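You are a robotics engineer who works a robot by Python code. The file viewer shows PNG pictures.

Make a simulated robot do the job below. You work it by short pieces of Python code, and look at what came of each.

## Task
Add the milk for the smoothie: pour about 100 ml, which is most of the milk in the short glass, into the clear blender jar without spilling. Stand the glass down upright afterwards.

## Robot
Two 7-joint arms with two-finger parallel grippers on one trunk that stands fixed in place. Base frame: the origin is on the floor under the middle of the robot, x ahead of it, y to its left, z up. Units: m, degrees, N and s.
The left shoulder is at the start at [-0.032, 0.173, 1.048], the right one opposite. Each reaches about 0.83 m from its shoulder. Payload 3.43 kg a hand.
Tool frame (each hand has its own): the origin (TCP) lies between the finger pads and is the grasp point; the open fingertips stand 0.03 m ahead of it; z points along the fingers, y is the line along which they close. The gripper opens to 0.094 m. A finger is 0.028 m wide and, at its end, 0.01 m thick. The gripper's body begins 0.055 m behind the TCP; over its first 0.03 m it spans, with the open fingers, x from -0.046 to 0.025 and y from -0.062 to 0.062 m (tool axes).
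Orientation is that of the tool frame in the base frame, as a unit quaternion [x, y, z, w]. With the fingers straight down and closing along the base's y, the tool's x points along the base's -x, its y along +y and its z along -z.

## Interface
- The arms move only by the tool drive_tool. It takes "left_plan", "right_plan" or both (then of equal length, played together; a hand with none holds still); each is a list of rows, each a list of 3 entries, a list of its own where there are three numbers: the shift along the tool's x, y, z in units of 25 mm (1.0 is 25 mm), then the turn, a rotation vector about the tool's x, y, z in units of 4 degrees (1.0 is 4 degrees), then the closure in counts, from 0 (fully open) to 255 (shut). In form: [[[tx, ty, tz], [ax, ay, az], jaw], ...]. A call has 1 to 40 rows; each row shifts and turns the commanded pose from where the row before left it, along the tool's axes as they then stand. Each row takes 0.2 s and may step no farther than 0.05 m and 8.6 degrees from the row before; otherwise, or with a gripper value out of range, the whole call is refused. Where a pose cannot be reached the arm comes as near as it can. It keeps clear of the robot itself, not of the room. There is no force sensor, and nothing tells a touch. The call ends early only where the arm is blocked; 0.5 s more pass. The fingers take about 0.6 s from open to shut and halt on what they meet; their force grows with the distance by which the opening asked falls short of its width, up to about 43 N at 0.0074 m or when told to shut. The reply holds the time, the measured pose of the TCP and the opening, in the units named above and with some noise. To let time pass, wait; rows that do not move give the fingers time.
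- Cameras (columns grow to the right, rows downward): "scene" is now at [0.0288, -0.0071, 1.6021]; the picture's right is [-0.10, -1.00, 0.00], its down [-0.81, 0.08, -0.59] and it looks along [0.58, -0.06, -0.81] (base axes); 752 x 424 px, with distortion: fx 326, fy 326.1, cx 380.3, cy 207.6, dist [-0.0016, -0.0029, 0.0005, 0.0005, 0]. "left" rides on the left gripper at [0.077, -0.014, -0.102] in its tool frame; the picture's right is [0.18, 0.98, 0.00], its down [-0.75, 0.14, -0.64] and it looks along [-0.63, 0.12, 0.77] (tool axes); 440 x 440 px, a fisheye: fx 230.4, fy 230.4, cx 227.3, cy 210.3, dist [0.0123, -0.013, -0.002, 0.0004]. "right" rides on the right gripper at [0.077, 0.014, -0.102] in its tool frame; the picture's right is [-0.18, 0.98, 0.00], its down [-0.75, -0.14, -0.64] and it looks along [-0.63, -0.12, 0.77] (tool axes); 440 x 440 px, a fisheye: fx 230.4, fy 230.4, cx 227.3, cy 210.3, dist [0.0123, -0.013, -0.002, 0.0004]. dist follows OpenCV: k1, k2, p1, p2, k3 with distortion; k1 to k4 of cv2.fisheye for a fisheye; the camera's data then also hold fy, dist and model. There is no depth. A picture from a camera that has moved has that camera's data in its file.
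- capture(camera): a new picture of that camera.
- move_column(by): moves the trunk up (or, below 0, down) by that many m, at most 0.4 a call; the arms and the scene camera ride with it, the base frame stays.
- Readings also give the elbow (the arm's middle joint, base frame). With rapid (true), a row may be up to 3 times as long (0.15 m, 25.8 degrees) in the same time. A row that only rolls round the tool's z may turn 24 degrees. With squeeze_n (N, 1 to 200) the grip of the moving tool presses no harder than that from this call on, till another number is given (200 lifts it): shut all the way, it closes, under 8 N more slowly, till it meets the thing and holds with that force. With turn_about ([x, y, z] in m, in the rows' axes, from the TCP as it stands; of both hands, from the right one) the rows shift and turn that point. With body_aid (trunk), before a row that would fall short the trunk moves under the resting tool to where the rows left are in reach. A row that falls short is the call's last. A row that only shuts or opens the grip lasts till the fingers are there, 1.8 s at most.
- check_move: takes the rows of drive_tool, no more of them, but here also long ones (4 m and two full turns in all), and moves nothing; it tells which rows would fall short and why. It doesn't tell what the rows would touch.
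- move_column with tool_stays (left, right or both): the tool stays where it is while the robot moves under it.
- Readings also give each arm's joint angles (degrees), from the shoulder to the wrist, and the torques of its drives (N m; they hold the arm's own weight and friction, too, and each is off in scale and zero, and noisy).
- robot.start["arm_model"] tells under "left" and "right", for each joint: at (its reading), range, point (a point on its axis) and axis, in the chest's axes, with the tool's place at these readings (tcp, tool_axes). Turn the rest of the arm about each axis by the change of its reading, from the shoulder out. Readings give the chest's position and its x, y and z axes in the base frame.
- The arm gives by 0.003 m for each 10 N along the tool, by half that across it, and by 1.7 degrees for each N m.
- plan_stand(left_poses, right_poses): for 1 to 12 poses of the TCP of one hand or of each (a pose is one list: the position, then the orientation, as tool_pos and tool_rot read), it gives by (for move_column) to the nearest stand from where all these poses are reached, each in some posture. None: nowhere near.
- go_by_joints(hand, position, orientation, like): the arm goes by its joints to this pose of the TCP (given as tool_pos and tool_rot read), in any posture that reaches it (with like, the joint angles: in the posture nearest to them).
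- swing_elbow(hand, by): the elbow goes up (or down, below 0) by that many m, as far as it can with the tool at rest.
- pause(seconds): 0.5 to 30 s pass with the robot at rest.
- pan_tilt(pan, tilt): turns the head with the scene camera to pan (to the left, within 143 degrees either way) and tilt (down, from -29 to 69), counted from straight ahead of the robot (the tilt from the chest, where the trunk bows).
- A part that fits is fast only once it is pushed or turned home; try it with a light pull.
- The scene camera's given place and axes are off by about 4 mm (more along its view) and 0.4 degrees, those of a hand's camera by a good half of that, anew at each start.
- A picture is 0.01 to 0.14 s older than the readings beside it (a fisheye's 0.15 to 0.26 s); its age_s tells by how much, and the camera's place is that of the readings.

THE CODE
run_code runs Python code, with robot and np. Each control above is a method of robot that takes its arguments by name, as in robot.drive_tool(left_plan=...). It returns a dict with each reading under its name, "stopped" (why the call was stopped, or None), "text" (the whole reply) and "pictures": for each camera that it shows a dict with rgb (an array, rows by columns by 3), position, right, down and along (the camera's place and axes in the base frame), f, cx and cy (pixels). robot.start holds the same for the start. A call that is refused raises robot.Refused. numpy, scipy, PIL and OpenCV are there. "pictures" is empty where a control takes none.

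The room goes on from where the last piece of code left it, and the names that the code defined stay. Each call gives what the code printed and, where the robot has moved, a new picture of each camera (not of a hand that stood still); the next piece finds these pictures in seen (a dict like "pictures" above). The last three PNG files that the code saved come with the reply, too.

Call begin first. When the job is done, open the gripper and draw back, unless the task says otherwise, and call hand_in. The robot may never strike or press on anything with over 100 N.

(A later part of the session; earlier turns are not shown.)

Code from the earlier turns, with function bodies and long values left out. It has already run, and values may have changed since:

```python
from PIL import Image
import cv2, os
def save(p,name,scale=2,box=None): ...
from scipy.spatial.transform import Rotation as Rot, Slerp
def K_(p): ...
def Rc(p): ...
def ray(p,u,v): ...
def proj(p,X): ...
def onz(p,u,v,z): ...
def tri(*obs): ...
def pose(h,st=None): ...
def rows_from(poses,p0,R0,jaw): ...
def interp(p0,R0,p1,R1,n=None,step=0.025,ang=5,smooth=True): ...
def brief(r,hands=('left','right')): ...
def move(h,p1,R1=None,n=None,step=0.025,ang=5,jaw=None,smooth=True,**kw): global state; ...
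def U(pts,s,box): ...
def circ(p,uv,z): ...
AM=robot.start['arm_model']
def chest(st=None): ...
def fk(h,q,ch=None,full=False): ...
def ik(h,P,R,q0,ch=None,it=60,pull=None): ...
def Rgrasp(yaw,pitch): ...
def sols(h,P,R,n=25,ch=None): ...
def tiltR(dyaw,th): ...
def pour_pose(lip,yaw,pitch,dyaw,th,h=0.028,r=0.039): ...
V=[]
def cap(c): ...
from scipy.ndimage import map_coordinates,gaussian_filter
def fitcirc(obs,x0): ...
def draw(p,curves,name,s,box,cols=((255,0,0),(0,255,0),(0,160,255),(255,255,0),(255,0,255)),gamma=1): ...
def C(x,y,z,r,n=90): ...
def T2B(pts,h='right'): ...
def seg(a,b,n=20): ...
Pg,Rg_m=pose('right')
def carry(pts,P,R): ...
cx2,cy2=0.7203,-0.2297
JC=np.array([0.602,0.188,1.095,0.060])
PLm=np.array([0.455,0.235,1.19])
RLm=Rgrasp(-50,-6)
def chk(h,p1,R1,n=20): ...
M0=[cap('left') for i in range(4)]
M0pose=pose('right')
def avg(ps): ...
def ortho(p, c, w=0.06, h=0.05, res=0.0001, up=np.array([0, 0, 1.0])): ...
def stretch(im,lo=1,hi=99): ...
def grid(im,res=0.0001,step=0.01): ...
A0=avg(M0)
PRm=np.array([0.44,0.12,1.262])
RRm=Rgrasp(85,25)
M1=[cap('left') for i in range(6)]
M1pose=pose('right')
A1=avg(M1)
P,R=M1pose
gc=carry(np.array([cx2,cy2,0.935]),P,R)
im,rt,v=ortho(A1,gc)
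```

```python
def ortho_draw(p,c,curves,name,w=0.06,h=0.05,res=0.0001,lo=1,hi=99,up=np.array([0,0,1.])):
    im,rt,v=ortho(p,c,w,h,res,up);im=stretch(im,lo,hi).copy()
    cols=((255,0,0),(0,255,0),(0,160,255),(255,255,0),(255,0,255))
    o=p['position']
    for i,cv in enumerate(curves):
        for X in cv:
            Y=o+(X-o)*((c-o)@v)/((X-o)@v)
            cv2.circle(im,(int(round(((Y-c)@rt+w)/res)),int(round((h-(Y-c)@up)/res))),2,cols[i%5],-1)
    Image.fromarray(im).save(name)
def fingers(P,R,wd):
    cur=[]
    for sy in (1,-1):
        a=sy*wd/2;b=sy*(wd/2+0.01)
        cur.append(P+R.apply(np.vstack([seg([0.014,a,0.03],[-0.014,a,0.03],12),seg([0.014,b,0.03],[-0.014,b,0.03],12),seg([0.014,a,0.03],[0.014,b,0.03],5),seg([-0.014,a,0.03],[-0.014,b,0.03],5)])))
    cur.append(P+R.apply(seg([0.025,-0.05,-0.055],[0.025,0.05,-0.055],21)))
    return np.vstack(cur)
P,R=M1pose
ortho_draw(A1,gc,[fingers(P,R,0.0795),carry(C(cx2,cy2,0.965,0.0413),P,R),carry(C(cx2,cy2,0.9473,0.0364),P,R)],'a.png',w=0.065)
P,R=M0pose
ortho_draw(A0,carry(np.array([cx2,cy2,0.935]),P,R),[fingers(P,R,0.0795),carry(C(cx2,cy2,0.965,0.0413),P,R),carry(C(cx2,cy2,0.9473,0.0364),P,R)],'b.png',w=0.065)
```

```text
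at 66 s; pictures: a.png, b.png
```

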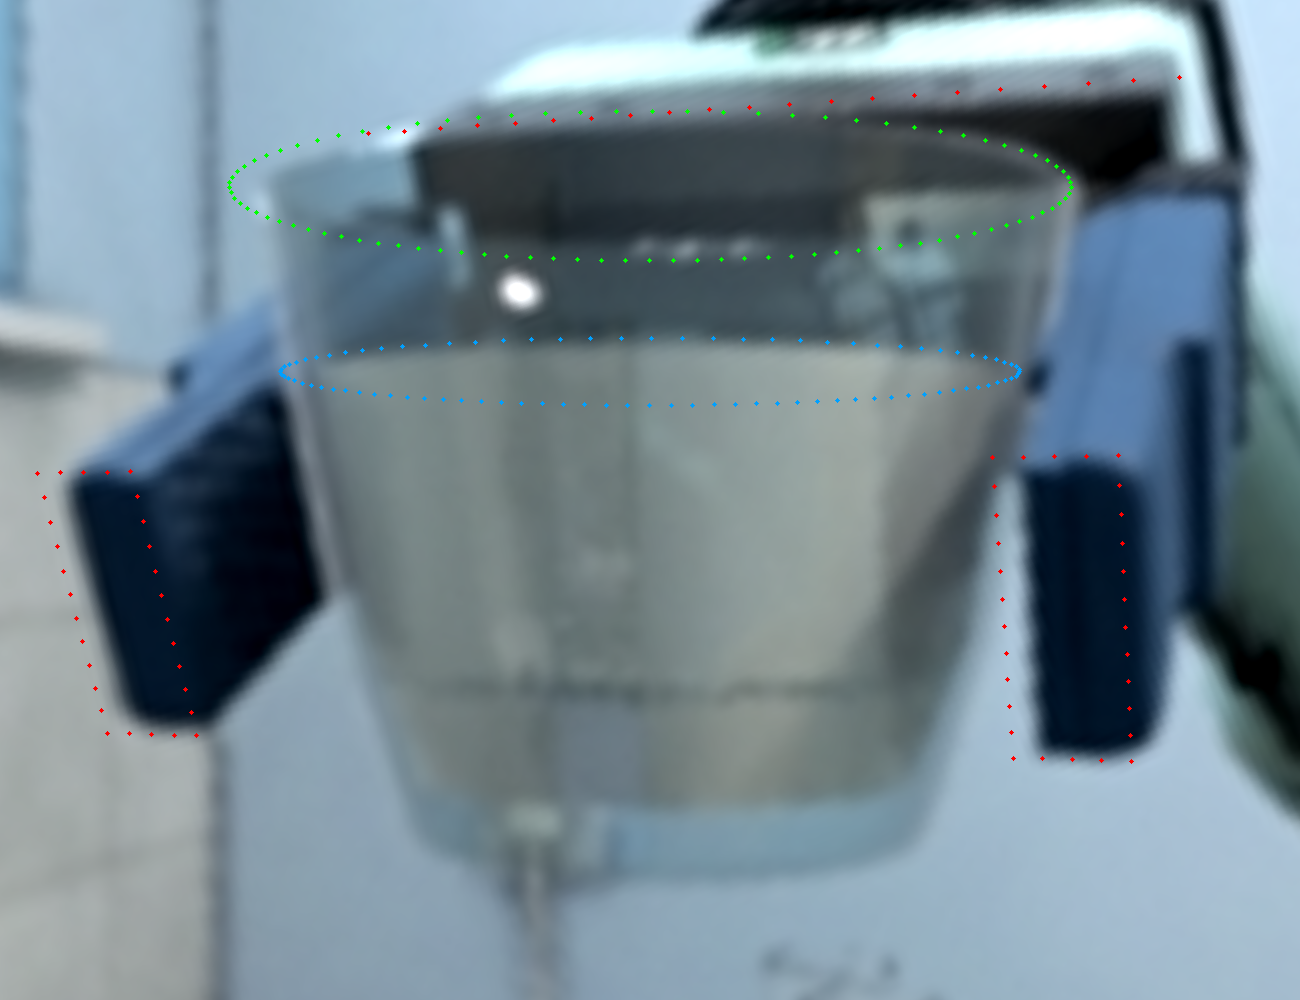

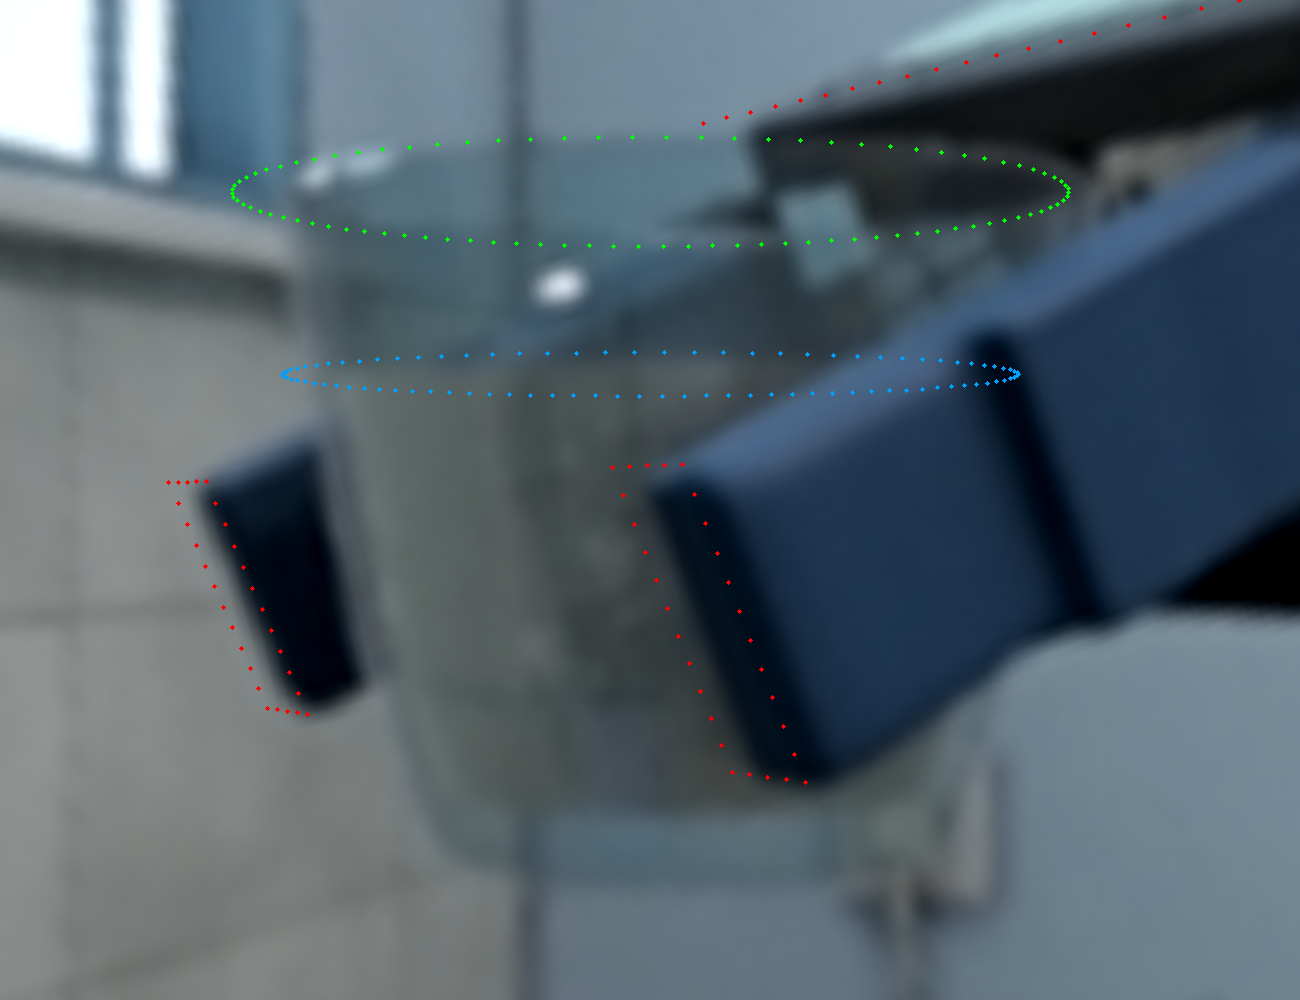

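```python
def lin(p): 
    x=p['rgb'].astype(float)/255; return (np.where(x<0.04045,x/12.92,((x+0.055)/1.055)**2.4)).mean(2)
def edges(p,c,z,r,angs,T=lambda X:X,span=0.004,linear=True,sign=-1):
    g=lin(p) if linear else p['rgb'].astype(float).mean(2);out=[]
    for a in np.radians(angs):
        d=np.array([np.cos(a),np.sin(a),0]);X=np.array([c[0],c[1],z])+r*d
        t=np.array([-d[1],d[0],0]);u0,u1,u2=proj(p,T(np.array([X,X+t*1e-3,X+d*1e-3])))
        n=np.array([-(u1-u0)[1],(u1-u0)[0]]);n/=np.linalg.norm(n);n*=np.sign(n@(u2-u0));tt=np.array([-n[1],n[0]])
        s=np.arange(-4,4.01,0.1)
        pr=np.mean([map_coordinates(g,[(u0[1]+s*n[1]+k*tt[1]),(u0[0]+s*n[0]+k*tt[0])],order=3) for k in(-1,0,1)],0)
        gr=sign*np.gradient(pr);i=np.argmax(gr[5:-5])+5
        out.append(u0+s[i]*n)
    return np.array(out)
angs=np.arange(-90,111,10)
for linear in (True,False):
    ob_m=[(p,edges(p,(0.7205,-0.2315),0.9468,0.036,np.arange(-70,91,10),linear=linear)) for p in V[:5]]
    ob_r=[(p,edges(p,(0.7205,-0.2315),0.965,0.041,np.arange(-45,66,10) if i==4 else np.arange(-80,101,10),linear=linear)) for i,p in enumerate(V[:5])]
    print('linear',linear)
    print(' milk',fitcirc(ob_m,[.72,-.23,.947,.036]));print(' rim',fitcirc(ob_r,[.72,-.23,.965,.041]))
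    for (p,uv),(p2,uv2) in zip(ob_m,ob_r): print('   ',circ(p,uv,0.947)[0],circ(p2,uv2,0.965)[0],np.linalg.norm(p['position']-[.72,-.23,.95]).round(3))
```

```text
linear True
 milk (array([ 0.7187, -0.2319,  0.9482,  0.0355]), np.float64(0.0008848946109389286), np.float64(0.0003814052225642959))
 rim (array([ 0.7199, -0.2312,  0.9654,  0.0412]), np.float64(0.006077657342010455), np.float64(0.0008953591929267386))
    [ 0.7202 -0.2317  0.0354] [ 0.7227 -0.2301  0.04  ] 0.427
    [ 0.7189 -0.2315  0.0357] [ 0.7191 -0.2313  0.0415] 0.255
    [ 0.7199 -0.2322  0.036 ] [ 0.7192 -0.2321  0.0422] 0.205
    [ 0.7198 -0.231   0.0358] [ 0.7198 -0.2309  0.0417] 0.159
    [ 0.7193 -0.2316  0.0362] [ 0.7198 -0.2315  0.0419] 0.12
linear False
 milk (array([ 0.7195, -0.2316,  0.9477,  0.036 ]), np.float64(0.0010401759170261399), np.float64(0.0005038062848121865))
 rim (array([ 0.7204, -0.2311,  0.9652,  0.0415]), np.float64(0.006320435468462157), np.float64(0.0009532978964134374))
    [ 0.7209 -0.2313  0.0362] [ 0.7233 -0.23    0.0403] 0.427
    [ 0.7191 -0.2314  0.0362] [ 0.7193 -0.2312  0.0418] 0.255
    [ 0.7204 -0.2321  0.0363] [ 0.7195 -0.2321  0.0424] 0.205
    [ 0.72   -0.2309  0.036 ] [ 0.72   -0.2309  0.0418] 0.159
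    [ 0.7195 -0.2316  0.0364] [ 0.7199 -0.2316  0.0421] 0.12
at 66 s; pictures: none, as the robot has not moved
```

```python
# glass frame: origin on the axis at the rim's height, z up
prof_z=np.array([-27.9,-27,-20,-10,12.8,31.2])-31.2; prof_r=np.array([24.5,25.2,27.9,31.2,35.7,39.3])
gx,gy,gz=np.meshgrid(np.arange(-40,40,.5)+.25,np.arange(0,40,.5)+.25,np.arange(prof_z[0],0,.25)+.125,indexing='ij')
ins=np.hypot(gx,gy)<np.interp(gz,prof_z,prof_r);GX,GZ=gx[ins],gz[ins];dV=2*.5*.5*.25/1000
def vol_up(z): return (GZ<z).sum()*dV
def vol_tilt(th,head=0):
    t=np.radians(th);return ((GZ*np.cos(t)-(GX-39.3)*np.sin(t))<head).sum()*dV
print('V0',vol_up(12.8-31.2),'full',vol_up(0),[(d,round(vol_up(prof_z[0]+d),1)) for d in (6,8,10,12,14,16,20)])
print([(t,round(vol_tilt(t)),round(vol_tilt(t,1.5))) for t in range(20,76,3)])
rimT=Rg_m.inv().apply(np.array([0.7195,-0.2297,0.965])-Pg);RG=Rg_m.inv()*Rot.from_euler('z',10,degrees=True) # glass frame in tool (x along the approach)
print(rimT)
def gpose(lip,yaw,th):
    Rw=Rot.from_euler('z',yaw,degrees=True)*Rot.from_euler('x',-th,degrees=True)
    Rt=Rw*RG.inv();rimc=np.array(lip)-Rw.apply([0,0.041,0])
    return rimc-Rt.apply(rimT),Rt
def boxpts(x,y,z,s=0.005):
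    a=np.array(np.meshgrid(*[np.linspace(l,h,max(2,int((h-l)/s)+1)) for l,h in(x,y,z)])).reshape(3,-1).T;return a
hand=np.vstack([boxpts((-.014,.014),(.04,.051),(0,.03)),boxpts((-.014,.014),(.04,.056),(-.055,0.008)),boxpts((-.046,.025),(-.056,.056),(-.125,-.055)),boxpts((-.045,.045),(-.045,.045),(-.24,-.125),.01),boxpts((.055,.105),(-.012,.04),(-.13,-.085))])
gl=np.vstack([C(0,0,z,r,48) for z,r in((0,.0415),(-.02,.038),(-.04,.034),(-.06,.028),(-.067,.025))])
hand=np.vstack([hand,rimT+RG.apply(gl)])
jarpts=np.vstack([C(JC[0],JC[1],z,r,120) for z,r in((1.095,.061),(1.08,.06),(1.06,.058))]+[np.array([[0.602+0.078*np.cos(a),0.188+0.078*np.sin(a),1.097] for a in np.radians(np.arange(-90,-50,4))])])
from scipy.spatial import cKDTree
jt=cKDTree(jarpts)
def clear(P,R): return jt.query(P+R.apply(hand))[0].min()
YAW=25
for th in (0,10,20,30,40,50,60,70):
    print(th,[(z,round(clear(*gpose([JC[0],JC[1],z],YAW,th)),3)) for z in (1.13,1.14,1.15,1.16,1.17,1.18,1.19)])
```

```text
V0 125.18950000000001 full 205.8495 [(6, np.float64(12.7)), (8, np.float64(17.5)), (10, np.float64(22.5)), (12, np.float64(27.8)), (14, np.float64(33.3)), (16, np.float64(39.0)), (20, np.float64(51.2))]
[(20, 144, 150), (23, 135, 141), (26, 125, 132), (29, 116, 123), (32, 106, 113), (35, 96, 103), (38, 86, 93), (41, 76, 83), (44, 66, 73), (47, 56, 63), (50, 47, 53), (53, 39, 45), (56, 31, 37), (59, 25, 30), (62, 19, 23), (65, 14, 18), (68, 9, 13), (71, 5, 8), (74, 2, 5)]
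[ 0.0262 -0.0014 -0.0094]
0 [(1.13, np.float64(0.003)), (1.14, np.float64(0.001)), (1.15, np.float64(0.003)), (1.16, np.float64(0.002)), (1.17, np.float64(0.008)), (1.18, np.float64(0.018)), (1.19, np.float64(0.028))]
10 [(1.13, np.float64(0.002)), (1.14, np.float64(0.002)), (1.15, np.float64(0.002)), (1.16, np.float64(0.007)), (1.17, np.float64(0.016)), (1.18, np.float64(0.026)), (1.19, np.float64(0.036))]
20 [(1.13, np.float64(0.001)), (1.14, np.float64(0.002)), (1.15, np.float64(0.004)), (1.16, np.float64(0.013)), (1.17, np.float64(0.023)), (1.18, np.float64(0.032)), (1.19, np.float64(0.042))]
30 [(1.13, np.float64(0.002)), (1.14, np.float64(0.002)), (1.15, np.float64(0.01)), (1.16, np.float64(0.019)), (1.17, np.float64(0.028)), (1.18, np.float64(0.038)), (1.19, np.float64(0.047))]
40 [(1.13, np.float64(0.003)), (1.14, np.float64(0.006)), (1.15, np.float64(0.015)), (1.16, np.float64(0.025)), (1.17, np.float64(0.034)), (1.18, np.float64(0.043)), (1.19, np.float64(0.053))]
50 [(1.13, np.float64(0.004)), (1.14, np.float64(0.014)), (1.15, np.float64(0.022)), (1.16, np.float64(0.03)), (1.17, np.float64(0.038)), (1.18, np.float64(0.048)), (1.19, np.float64(0.057))]
60 [(1.13, np.float64(0.011)), (1.14, np.float64(0.019)), (1.15, np.float64(0.027)), (1.16, np.float64(0.035)), (1.17, np.float64(0.044)), (1.18, np.float64(0.054)), (1.19, np.float64(0.063))]
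70 [(1.13, np.float64(0.014)), (1.14, np.float64(0.023)), (1.15, np.float64(0.032)), (1.16, np.float64(0.042)), (1.17, np.float64(0.051)), (1.18, np.float64(0.06)), (1.19, np.float64(0.07))]
at 66 s; pictures: none, as the robot has not moved
```

```python
PLo=np.array([0.41,0.345,1.13]);RLo=Rgrasp(-35,5)
move('left',PLo,RLo,n=12)
def lipz(th): return np.interp(th,[0,20,30,40,50,60,70],[1.182,1.163,1.157,1.151,1.144,1.139,1.136])
def PP(th): return gpose([JC[0],JC[1],lipz(th)],YAW,th)
P0_,R0_=PP(0);print(P0_)
chk('right',P0_+[0,0,0.04],R0_)
move('right',P0_+[0,0,0.04],R0_,n=26)
move('right',P0_,R0_,n=8)
state=robot.pause(seconds=1)
p0,R0=pose('right')
print(robot.check_move(right_plan=rows_from([PP(t) for t in range(2,68,2)],p0,R0,255))['text'])
Jempty=[cap('left') for i in range(3)]
def glasscurves():
    P,R=pose('right');return [P+R.apply(rimT+RG.apply(C(0,0,0,.041))),C(*JC)]
draw(Jempty[0],glasscurves(),'a.png',5,(130,20,350,240))
draw(cap('right'),glasscurves(),'b.png',3,(0,40,440,340))
```

```text
t 68.3 stopped: None
left [0.4099, 0.345, 1.1296] [0.704, -0.222, 0.643, 0.202] w 0.0941 q [-76.9, -59.0, -71.3, 110.5, -5.6, 24.8, 109.8] elb [-0.0549, 0.4908, 1.1219]
chest [-0.0634, 0.0001, 1.0491] [-0.321, 0.014]
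[0.6175 0.1485 1.1543]
every row is in reach [-12.  60.  67.  51.  76. -50.  38.] 0.0 [ 0.2563 -0.1394  1.188 ]
t 73.9 stopped: None
right [0.6176, 0.1475, 1.1937] [0.824, 0.184, 0.522, -0.119] w 0.0795 q [-10.7, 61.0, 68.2, 52.2, 75.0, -50.1, 37.7] elb [0.2581, -0.1431, 1.1865]
chest [-0.0619, 0.0002, 1.0511] [-0.321, 0.014]
t 75.9 stopped: None
right [0.6179, 0.1495, 1.1553] [0.824, 0.185, 0.522, -0.119] w 0.0795 q [-7.2, 61.8, 65.9, 59.3, 70.6, -47.2, 45.2] elb [0.2652, -0.1579, 1.1738]
chest [-0.062, 0.0002, 1.0511] [-0.321, 0.014]
every row is in reach
at 77 s; pictures: scene, right, left, a.png, b.png
```

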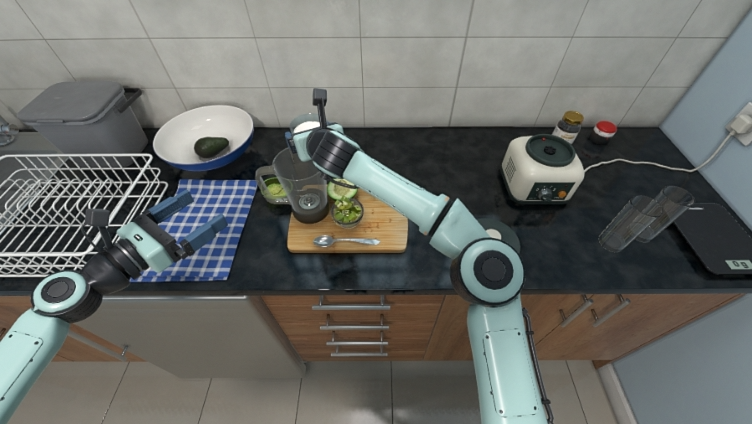

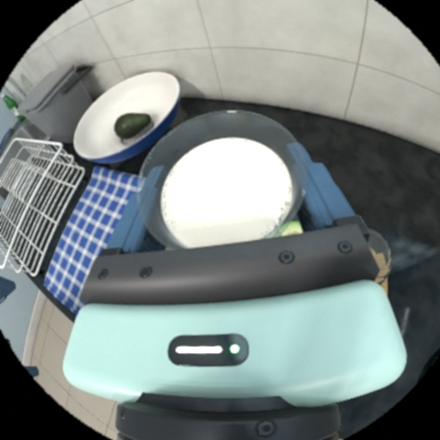

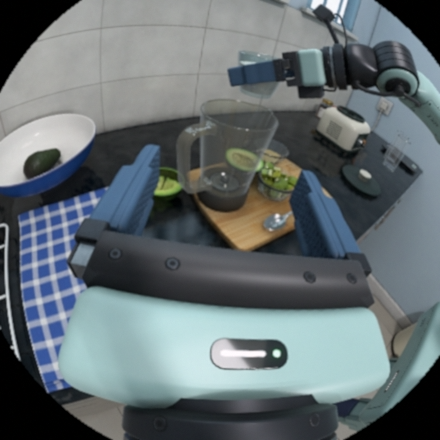

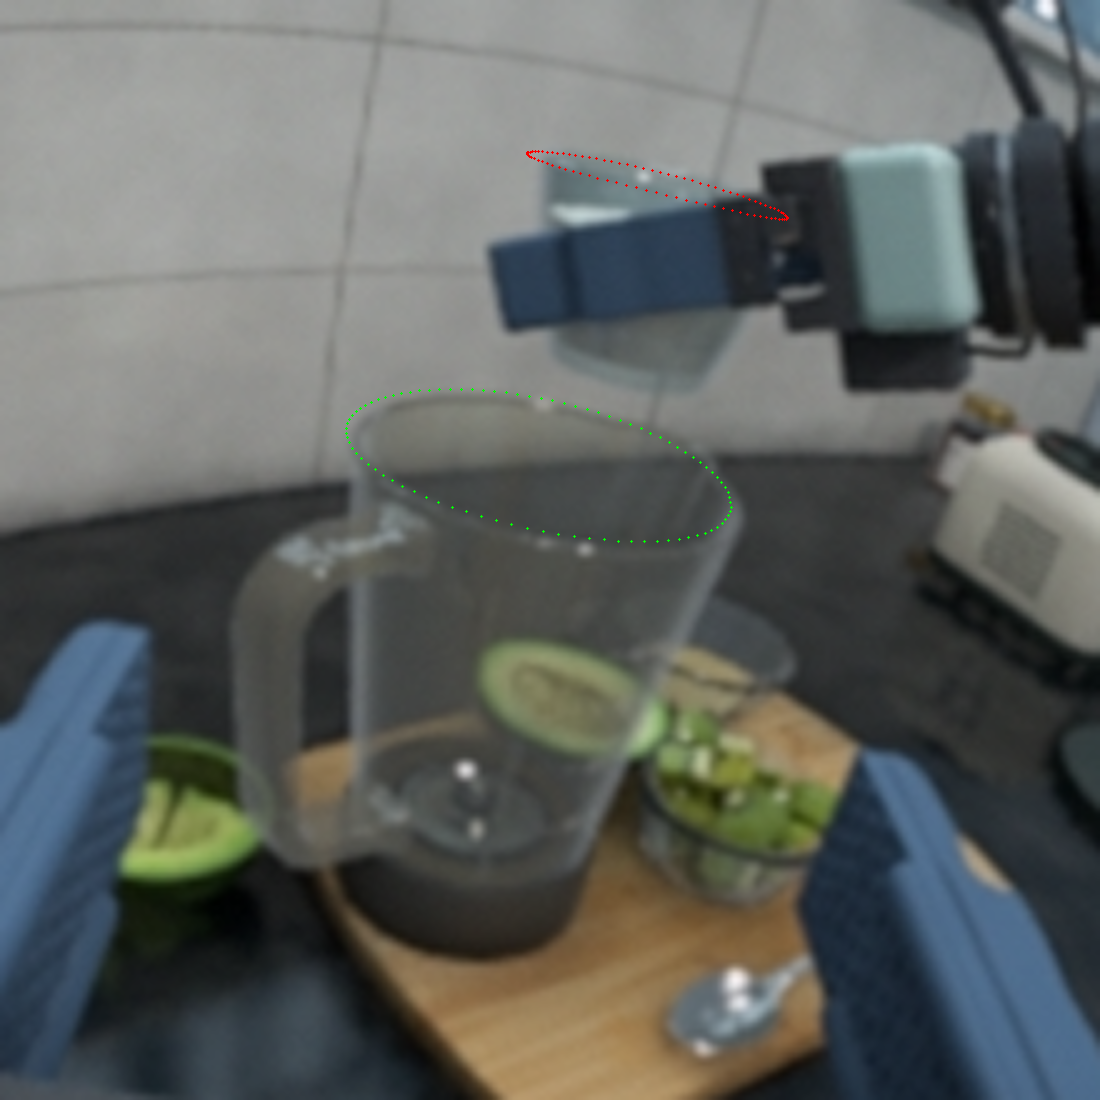

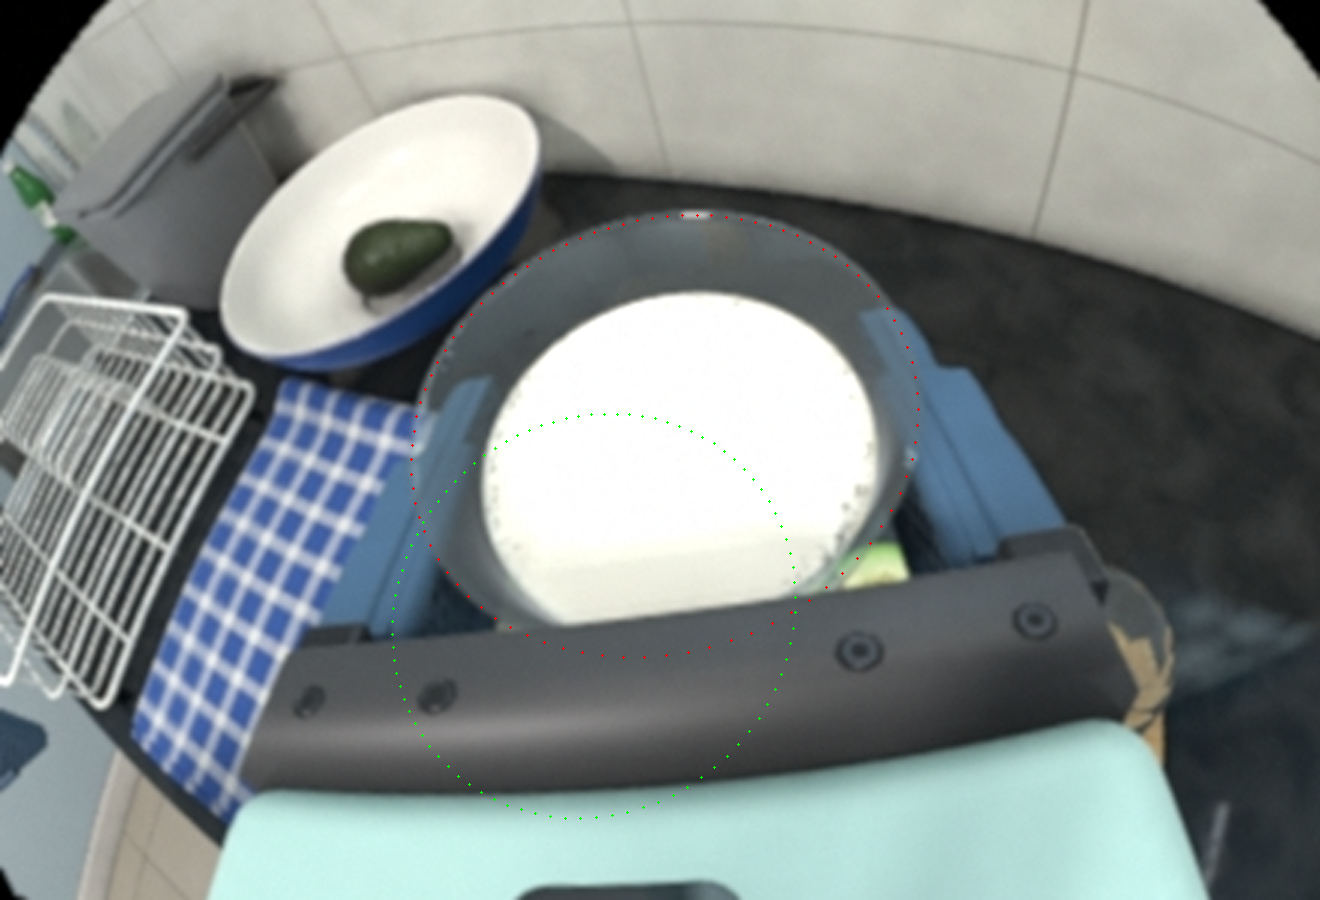

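```python
def tilt_now():
    P,R=pose('right');g=(R*RG).apply([0,0,1]);lip=P+R.apply(rimT+RG.apply([0,0.041,0]))
    return round(float(np.degrees(np.arccos(g[2]))),2),lip
def tilt(ths):
    global state
    p0,R0=pose('right')
    state=robot.drive_tool(right_plan=rows_from([PP(t) for t in ths],p0,R0,255));brief(state,('right',));print(tilt_now())
def ss(a,b,n): return [a+(b-a)*(3*s*s-2*s**3) for s in np.arange(1,n+1)/n]
tilt(ss(0,20,12))
state=robot.pause(seconds=1)
def level_curve(V):
    P,R=pose('right');Rw=R*RG;o=P+R.apply(rimT);up=Rw.inv().apply([0,0,1])
    th=np.arctan2(np.hypot(up[0],up[1]),up[2]);hh=GZ*np.cos(th)-GX*np.sin(th)
    lev=np.quantile(hh,V/(len(hh)*dV));out=[]
    for a in np.radians(np.arange(0,360,5)):
        zs=np.linspace(prof_z[0],0,200);rs=np.interp(zs,prof_z,prof_r);X=np.stack([rs*np.cos(a),rs*np.sin(a),zs],1);h=X@up-lev
        if h[0]<0<h[-1]: out.append(X[np.argmin(abs(h))]/1000)
    return o+Rw.apply(np.array(out))
draw(cap('left'),glasscurves(),'a.png',5,(130,20,350,240))
draw(cap('right'),glasscurves()+[level_curve(125)],'b.png',4,(60,80,380,300))
```

```text
t 79.8 stopped: None
right [0.6202, 0.1428, 1.1499] [0.79, 0.271, 0.549, 0.031] w 0.0795 q [-10.9, 60.1, 58.0, 60.7, 63.3, -51.1, 38.8] elb [0.2575, -0.1412, 1.1858]
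chest [-0.0619, 0.0003, 1.0511] [-0.321, 0.014]
(20.28, array([0.6018, 0.1887, 1.1612]))
at 81 s; pictures: scene, right, a.png, b.png
```

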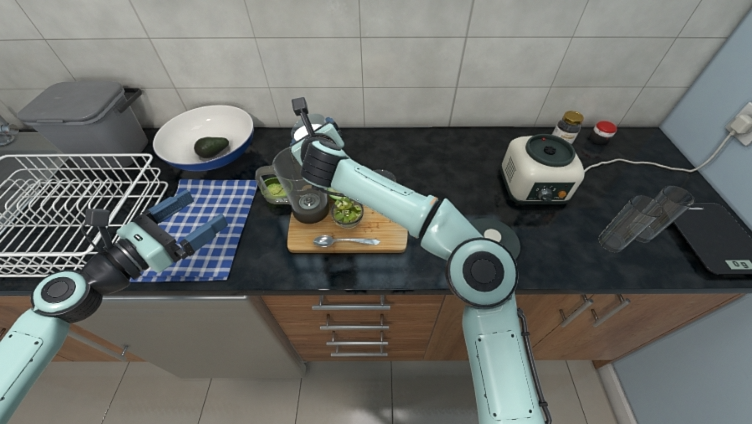

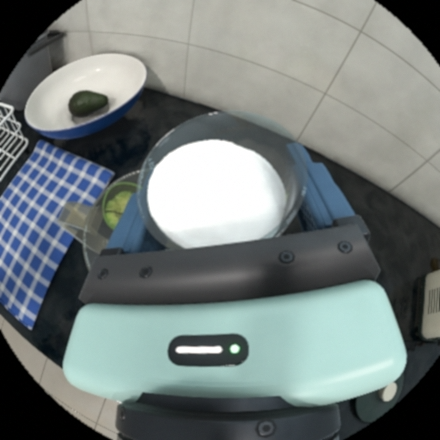

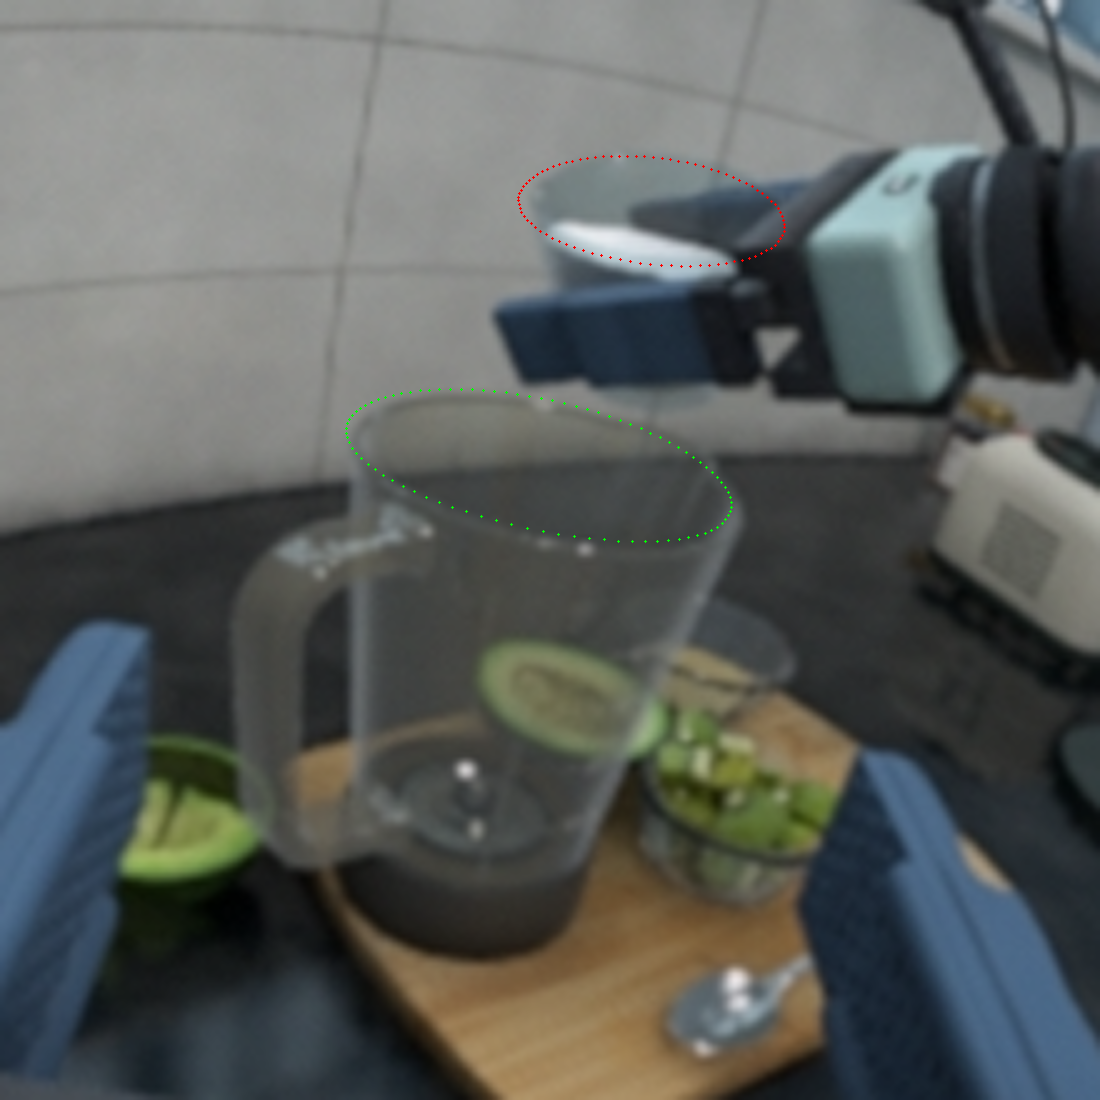

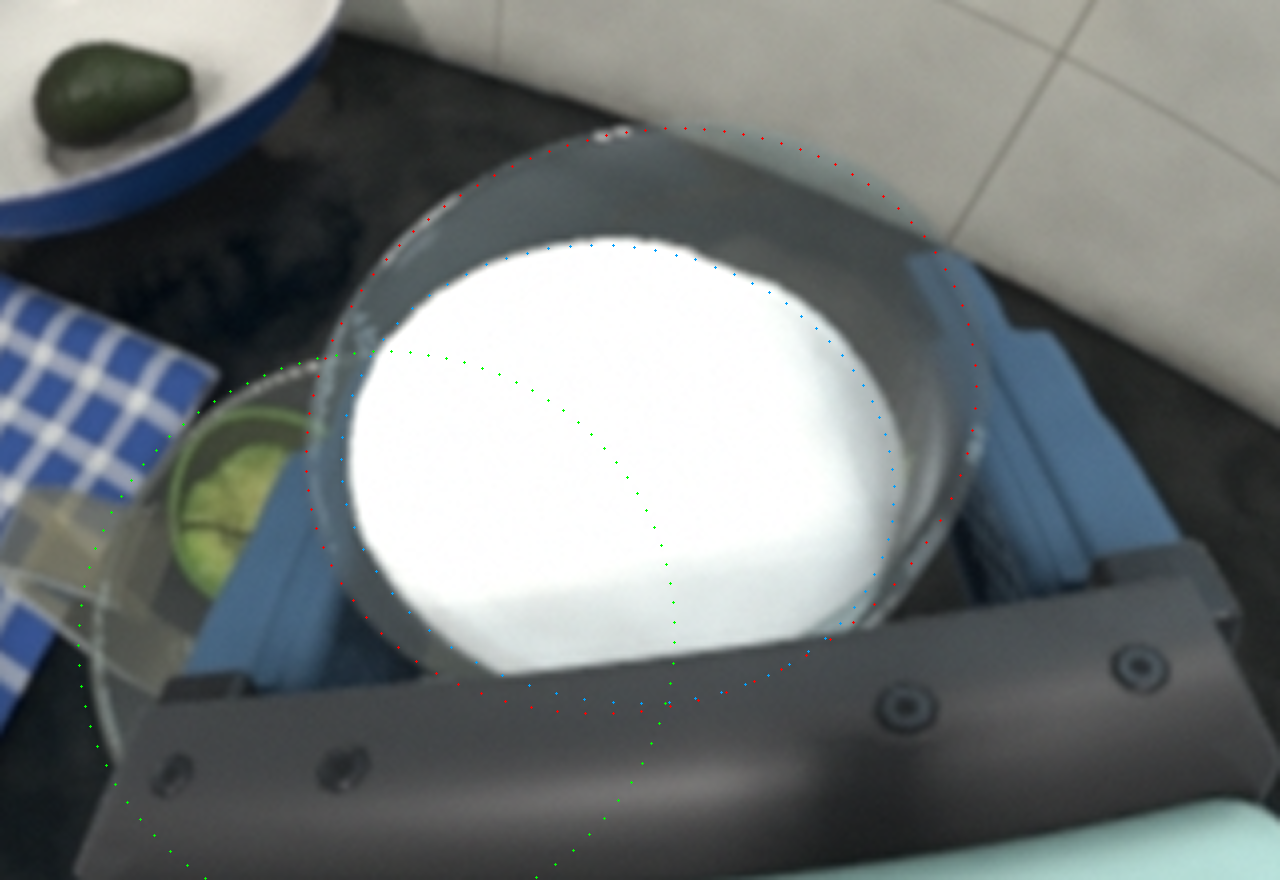

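```python
def gpose2(lip,dyaw,psi,th):
    Rw=Rot.from_euler('z',dyaw,degrees=True)*Rot.from_euler('y',th,degrees=True)*Rot.from_euler('z',-psi,degrees=True)
    Rt=Rw*RG.inv();rimc=np.array(lip)-Rw.apply([0.041*np.cos(np.radians(psi)),0.041*np.sin(np.radians(psi)),0])
    return rimc-Rt.apply(rimT),Rt
fing=np.vstack([boxpts((-.014,.014),(-.05,-.04),(0,.03),.002),boxpts((-.014,.014),(-.055,-.04),(-.055,0.008),.002)])
hand=np.vstack([hand,hand[:-len(gl)]*[1,-1,1]])
def fclear(psi,th,half=15):
    P,R=gpose2([0,0,0],0,psi,th);F=P+R.apply(fing)
    a=np.radians(psi+np.linspace(-half,half,9));L=P+R.apply(rimT+RG.apply(np.stack([.041*np.cos(a),.041*np.sin(a),0*a],1)))
    return 1000*np.min(np.linalg.norm(F[:,None,:2]-L[None,:,:2],axis=2))
print('finger side check',(RG.inv().apply(fing-rimT)).mean(0))
print('psi  ',list(range(26,63,6)))
for psi in (20,30,35,40,45,50,55,60,70,90): print(psi,[round(fclear(psi,t),1) for t in range(26,63,6)])
cp,cR=chest();sh=cp+cR@np.array(AM['right']['point'][1]);pt=np.array(AM['right']['point'])
print(sh,np.linalg.norm(pt[3]-pt[1])+np.linalg.norm(pt[5]-pt[3]))
wT=np.array(AM['right']['tool_axes'])@(pt[5]-np.array(AM['right']['tcp']));print(wT)
for psi in (20,30,35,40,45,50,55,60,70):
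    o=[]
    for t in range(26,63,6):
        ds=[(np.linalg.norm((lambda P,R:P+R.apply(wT))(*gpose2([JC[0],JC[1],lipz(t)],d,psi,t))-sh),d) for d in range(40,150,5)]
        o.append('%.3f@%d'%min(ds))
    print(psi,o)
```

```text
finger side check [-0.0145  0.0455 -0.0222]
psi   [26, 32, 38, 44, 50, 56, 62]
20 [np.float64(18.4), np.float64(20.0), np.float64(21.7), np.float64(23.4), np.float64(25.1), np.float64(26.7), np.float64(28.1)]
30 [np.float64(10.2), np.float64(12.3), np.float64(14.5), np.float64(16.8), np.float64(19.0), np.float64(21.1), np.float64(23.0)]
35 [np.float64(6.6), np.float64(9.1), np.float64(11.6), np.float64(14.1), np.float64(16.5), np.float64(18.9), np.float64(21.1)]
40 [np.float64(3.4), np.float64(5.9), np.float64(8.4), np.float64(11.0), np.float64(13.7), np.float64(16.3), np.float64(18.9)]
45 [np.float64(0.5), np.float64(2.3), np.float64(4.9), np.float64(7.9), np.float64(11.1), np.float64(14.1), np.float64(17.0)]
50 [np.float64(0.1), np.float64(0.6), np.float64(4.0), np.float64(7.3), np.float64(10.4), np.float64(13.3), np.float64(15.9)]
55 [np.float64(0.2), np.float64(0.9), np.float64(4.2), np.float64(7.4), np.float64(10.0), np.float64(12.5), np.float64(14.7)]
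60 [np.float64(0.2), np.float64(1.1), np.float64(4.2), np.float64(7.0), np.float64(9.3), np.float64(11.1), np.float64(12.8)]
70 [np.float64(0.1), np.float64(0.3), np.float64(0.4), np.float64(2.3), np.float64(4.6), np.float64(6.6), np.float64(8.7)]
90 [np.float64(0.1), np.float64(0.2), np.float64(0.1), np.float64(0.2), np.float64(0.3), np.float64(0.6), np.float64(1.1)]
[-0.0321 -0.1731  1.0483] 0.6241069531609567
[ 0.     -0.0001 -0.2051]
20 ['0.607@50', '0.627@50', '0.647@55', '0.667@60', '0.686@65', '0.704@70', '0.720@80']
30 ['0.603@60', '0.620@65', '0.638@65', '0.654@70', '0.670@75', '0.684@85', '0.695@95']
35 ['0.600@65', '0.616@70', '0.632@70', '0.647@75', '0.660@85', '0.672@90', '0.681@100']
40 ['0.598@70', '0.612@75', '0.626@75', '0.639@80', '0.651@90', '0.660@95', '0.668@105']
45 ['0.595@75', '0.608@80', '0.620@80', '0.631@85', '0.641@95', '0.648@100', '0.654@105']
50 ['0.592@80', '0.603@85', '0.613@85', '0.623@90', '0.630@95', '0.637@105', '0.641@110']
55 ['0.589@85', '0.598@90', '0.607@90', '0.614@95', '0.620@100', '0.625@105', '0.628@115']
60 ['0.586@90', '0.594@90', '0.600@95', '0.606@100', '0.611@105', '0.614@110', '0.615@115']
70 ['0.580@100', '0.585@100', '0.588@105', '0.591@110', '0.593@110', '0.593@115', '0.593@120']
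at 81 s; pictures: none, as the robot has not moved
```

```python
def plist(PR): return [*PR[0].tolist(),*PR[1].as_quat().tolist()]
for psi,d in((35,85),(45,95)):
    try: print(robot.plan_stand(right_poses=[plist(gpose2([JC[0],JC[1],lipz(t)],d,psi,t)) for t in (26,40,50,62)])['text'])
    except Exception as e: print('err',e)
LIP=JC[:2]+0.012*np.array([-0.87,-0.49])
TH=[0,20,26,32,38,44,50,56,62,70]
def psi_(t): return np.interp(t,TH,[30,30,30,34,41,49,55,59,62,65])
def dy_(t): return np.interp(t,TH,[62,62,63,70,79,89,98,105,111,117])
def lipz2(t): return np.interp(t,[0,20,30,40,50,60,70],[1.182,1.163,1.155,1.147,1.140,1.134,1.130])
def PP2(t): return gpose2([*LIP,lipz2(t)],dy_(t),psi_(t),t)
q=np.array(state['right_joint angles'])
for a_,b_ in interp(*pose('right'),*PP2(0),n=10): q,e,pts=ik('right',a_,b_,q)
for t in list(range(0,24,4))+list(range(24,68,3)):
    P,R=PP2(t);q,e,pts=ik('right',P,R,q)
    print(t,'psi %.0f fing %.1f jar %.3f reach %.3f'%(psi_(t),fclear(psi_(t),t),clear(P,R),np.linalg.norm(P+R.apply(wT)-sh)),q.round(),round(e,4),pts[3])
```

```text
by: None
by: None
0 psi 30 fing 9.7 jar 0.020 reach 0.532 [  1.  56.  68.  76.  72. -45.  49.] 0.0 [ 0.257  -0.2058  1.1915]
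4 psi 30 fing 8.7 jar 0.019 reach 0.540 [ -1.  56.  68.  73.  77. -48.  43.] 0.0 [ 0.2559 -0.1982  1.1953]
8 psi 30 fing 8.0 jar 0.018 reach 0.548 [ -3.  56.  68.  70.  81. -52.  38.] 0.0 [ 0.2552 -0.1892  1.1979]
12 psi 30 fing 7.7 jar 0.016 reach 0.556 [ -5.  56.  67.  67.  84. -56.  33.] 0.0 [ 0.2546 -0.1788  1.1999]
16 psi 30 fing 7.9 jar 0.015 reach 0.566 [ -7.  57.  67.  63.  86. -60.  28.] 0.0 [ 0.2538 -0.1666  1.2013]
20 psi 30 fing 8.6 jar 0.013 reach 0.576 [-10.  57.  66.  59.  88. -64.  24.] 0.0 [ 0.2527 -0.1527  1.2021]
24 psi 30 fing 9.6 jar 0.012 reach 0.586 [-13.  58.  65.  53.  89. -68.  18.] 0.0 [ 0.2513 -0.1372  1.2019]
27 psi 31 fing 10.0 jar 0.011 reach 0.594 [-15.  59.  65.  49.  90. -71.  13.] 0.0 [ 0.2498 -0.1247  1.2012]
30 psi 33 fing 9.7 jar 0.011 reach 0.601 [-18.  60.  64.  44.  90. -73.   8.] 0.0 [ 0.2482 -0.1127  1.1999]
33 psi 35 fing 9.4 jar 0.010 reach 0.607 [-20.  61.  63.  40.  90. -74.   2.] 0.0 [ 0.246  -0.1006  1.1985]
36 psi 39 fing 8.5 jar 0.010 reach 0.611 [-22.  62.  62.  37.  89. -75.  -2.] 0.0 [ 0.2439 -0.0905  1.1973]
39 psi 42 fing 7.2 jar 0.011 reach 0.613 [-23.  63.  61.  35.  88. -75.  -6.] 0.0 [ 0.2423 -0.0834  1.1961]
42 psi 46 fing 6.4 jar 0.012 reach 0.613 [-23.  63.  60.  35.  86. -74.  -9.] 0.0 [ 0.2419 -0.0811  1.1955]
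45 psi 50 fing 7.8 jar 0.013 reach 0.612 [-23.  63.  59.  36.  85. -73. -11.] 0.0 [ 0.2423 -0.082   1.1953]
48 psi 53 fing 9.3 jar 0.015 reach 0.610 [-23.  63.  58.  37.  84. -72. -14.] 0.0 [ 0.2431 -0.0843  1.1951]
51 psi 56 fing 10.4 jar 0.015 reach 0.608 [-22.  62.  58.  39.  82. -70. -15.] 0.0 [ 0.2441 -0.0878  1.1953]
54 psi 58 fing 11.2 jar 0.014 reach 0.606 [-22.  62.  57.  41.  81. -68. -17.] 0.0 [ 0.2448 -0.0905  1.1956]
57 psi 60 fing 11.7 jar 0.014 reach 0.603 [-21.  62.  56.  43.  80. -67. -19.] 0.0 [ 0.2456 -0.094   1.196 ]
60 psi 61 fing 11.6 jar 0.014 reach 0.600 [-21.  61.  56.  45.  79. -65. -21.] 0.0 [ 0.2462 -0.0974  1.1966]
63 psi 62 fing 11.7 jar 0.014 reach 0.597 [-20.  61.  55.  47.  77. -64. -22.] 0.0 [ 0.2467 -0.1007  1.1974]
66 psi 64 fing 12.2 jar 0.013 reach 0.595 [-20.  60.  54.  48.  76. -62. -23.] 0.0 [ 0.2468 -0.1033  1.1983]
at 81 s; pictures: scene
```

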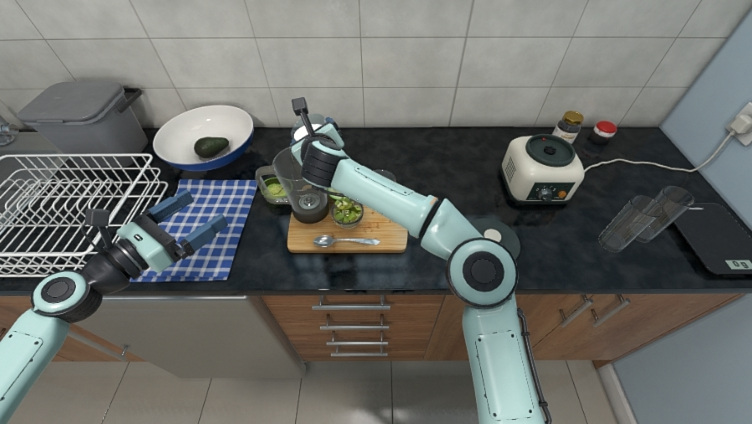

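```python
tilt(ss(20,0,10))
def lipz2(t): return np.interp(t,[0,20,30,40,50,60,70],[1.184,1.166,1.160,1.152,1.143,1.137,1.133])
def PP2(t): return gpose2([*(JC[:2]+np.interp(t,[26,38,50,62],[0.003,0.010,0.009,0.005])*np.array([-0.87,-0.49])),lipz2(t)],dy_(t),psi_(t),t)
PP=PP2
def tilt_now():
    P,R=pose('right');Rw=R*RG;g=Rw.apply([0,0,1]);rimp=P+R.apply(rimT+RG.apply(C(0,0,0,.041,360)));i=np.argmin(rimp[:,2])
    return 'tilt %.2f psi %d'%(np.degrees(np.arccos(g[2])),i),rimp[i]
move('right',*PP(0),n=10)
tilt(ss(0,20,12))
state=robot.pause(seconds=1)
p0,R0=pose('right')
print(robot.check_move(right_plan=rows_from([PP(t) for t in range(22,68,2)],p0,R0,255))['text'],[round(clear(*PP(t)),3) for t in range(20,68,4)])
draw(cap('left'),glasscurves(),'a.png',5,(130,20,350,240))
draw(cap('right'),glasscurves()+[level_curve(125)],'b.png',4,(60,40,380,300))
```

```text
t 83.1 stopped: None
right [0.6164, 0.1472, 1.1544] [0.823, 0.182, 0.525, -0.115] w 0.0795 q [-7.2, 61.0, 64.6, 60.4, 70.2, -47.1, 46.9] elb [0.2639, -0.1596, 1.179]
chest [-0.062, 0.0002, 1.0511] [-0.321, 0.014]
(0.24, array([0.6009, 0.1868, 1.182 ]))
t 85.3 stopped: None
right [0.5784, 0.1487, 1.1563] [0.812, 0.23, 0.516, -0.147] w 0.0795 q [-0.4, 57.7, 69.4, 72.6, 72.1, -45.7, 46.5] elb [0.2589, -0.1952, 1.183]
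chest [-0.062, 0.0002, 1.0511] [-0.321, 0.014]
t 87.8 stopped: None
right [0.5759, 0.1426, 1.156] [0.863, 0.298, 0.405, -0.045] w 0.0795 q [-12.2, 59.6, 67.2, 53.0, 87.0, -65.1, 20.1] elb [0.2554, -0.139, 1.1966]
chest [-0.062, 0.0004, 1.0511] [-0.321, 0.014]
('tilt 19.75 psi 29', array([0.6003, 0.1871, 1.1672]))
every row is in reach [np.float64(0.018), np.float64(0.018), np.float64(0.018), np.float64(0.016), np.float64(0.016), np.float64(0.016), np.float64(0.017), np.float64(0.017), np.float64(0.019), np.float64(0.019), np.float64(0.018), np.float64(0.018)]
at 89 s; pictures: scene, right, a.png, b.png
```

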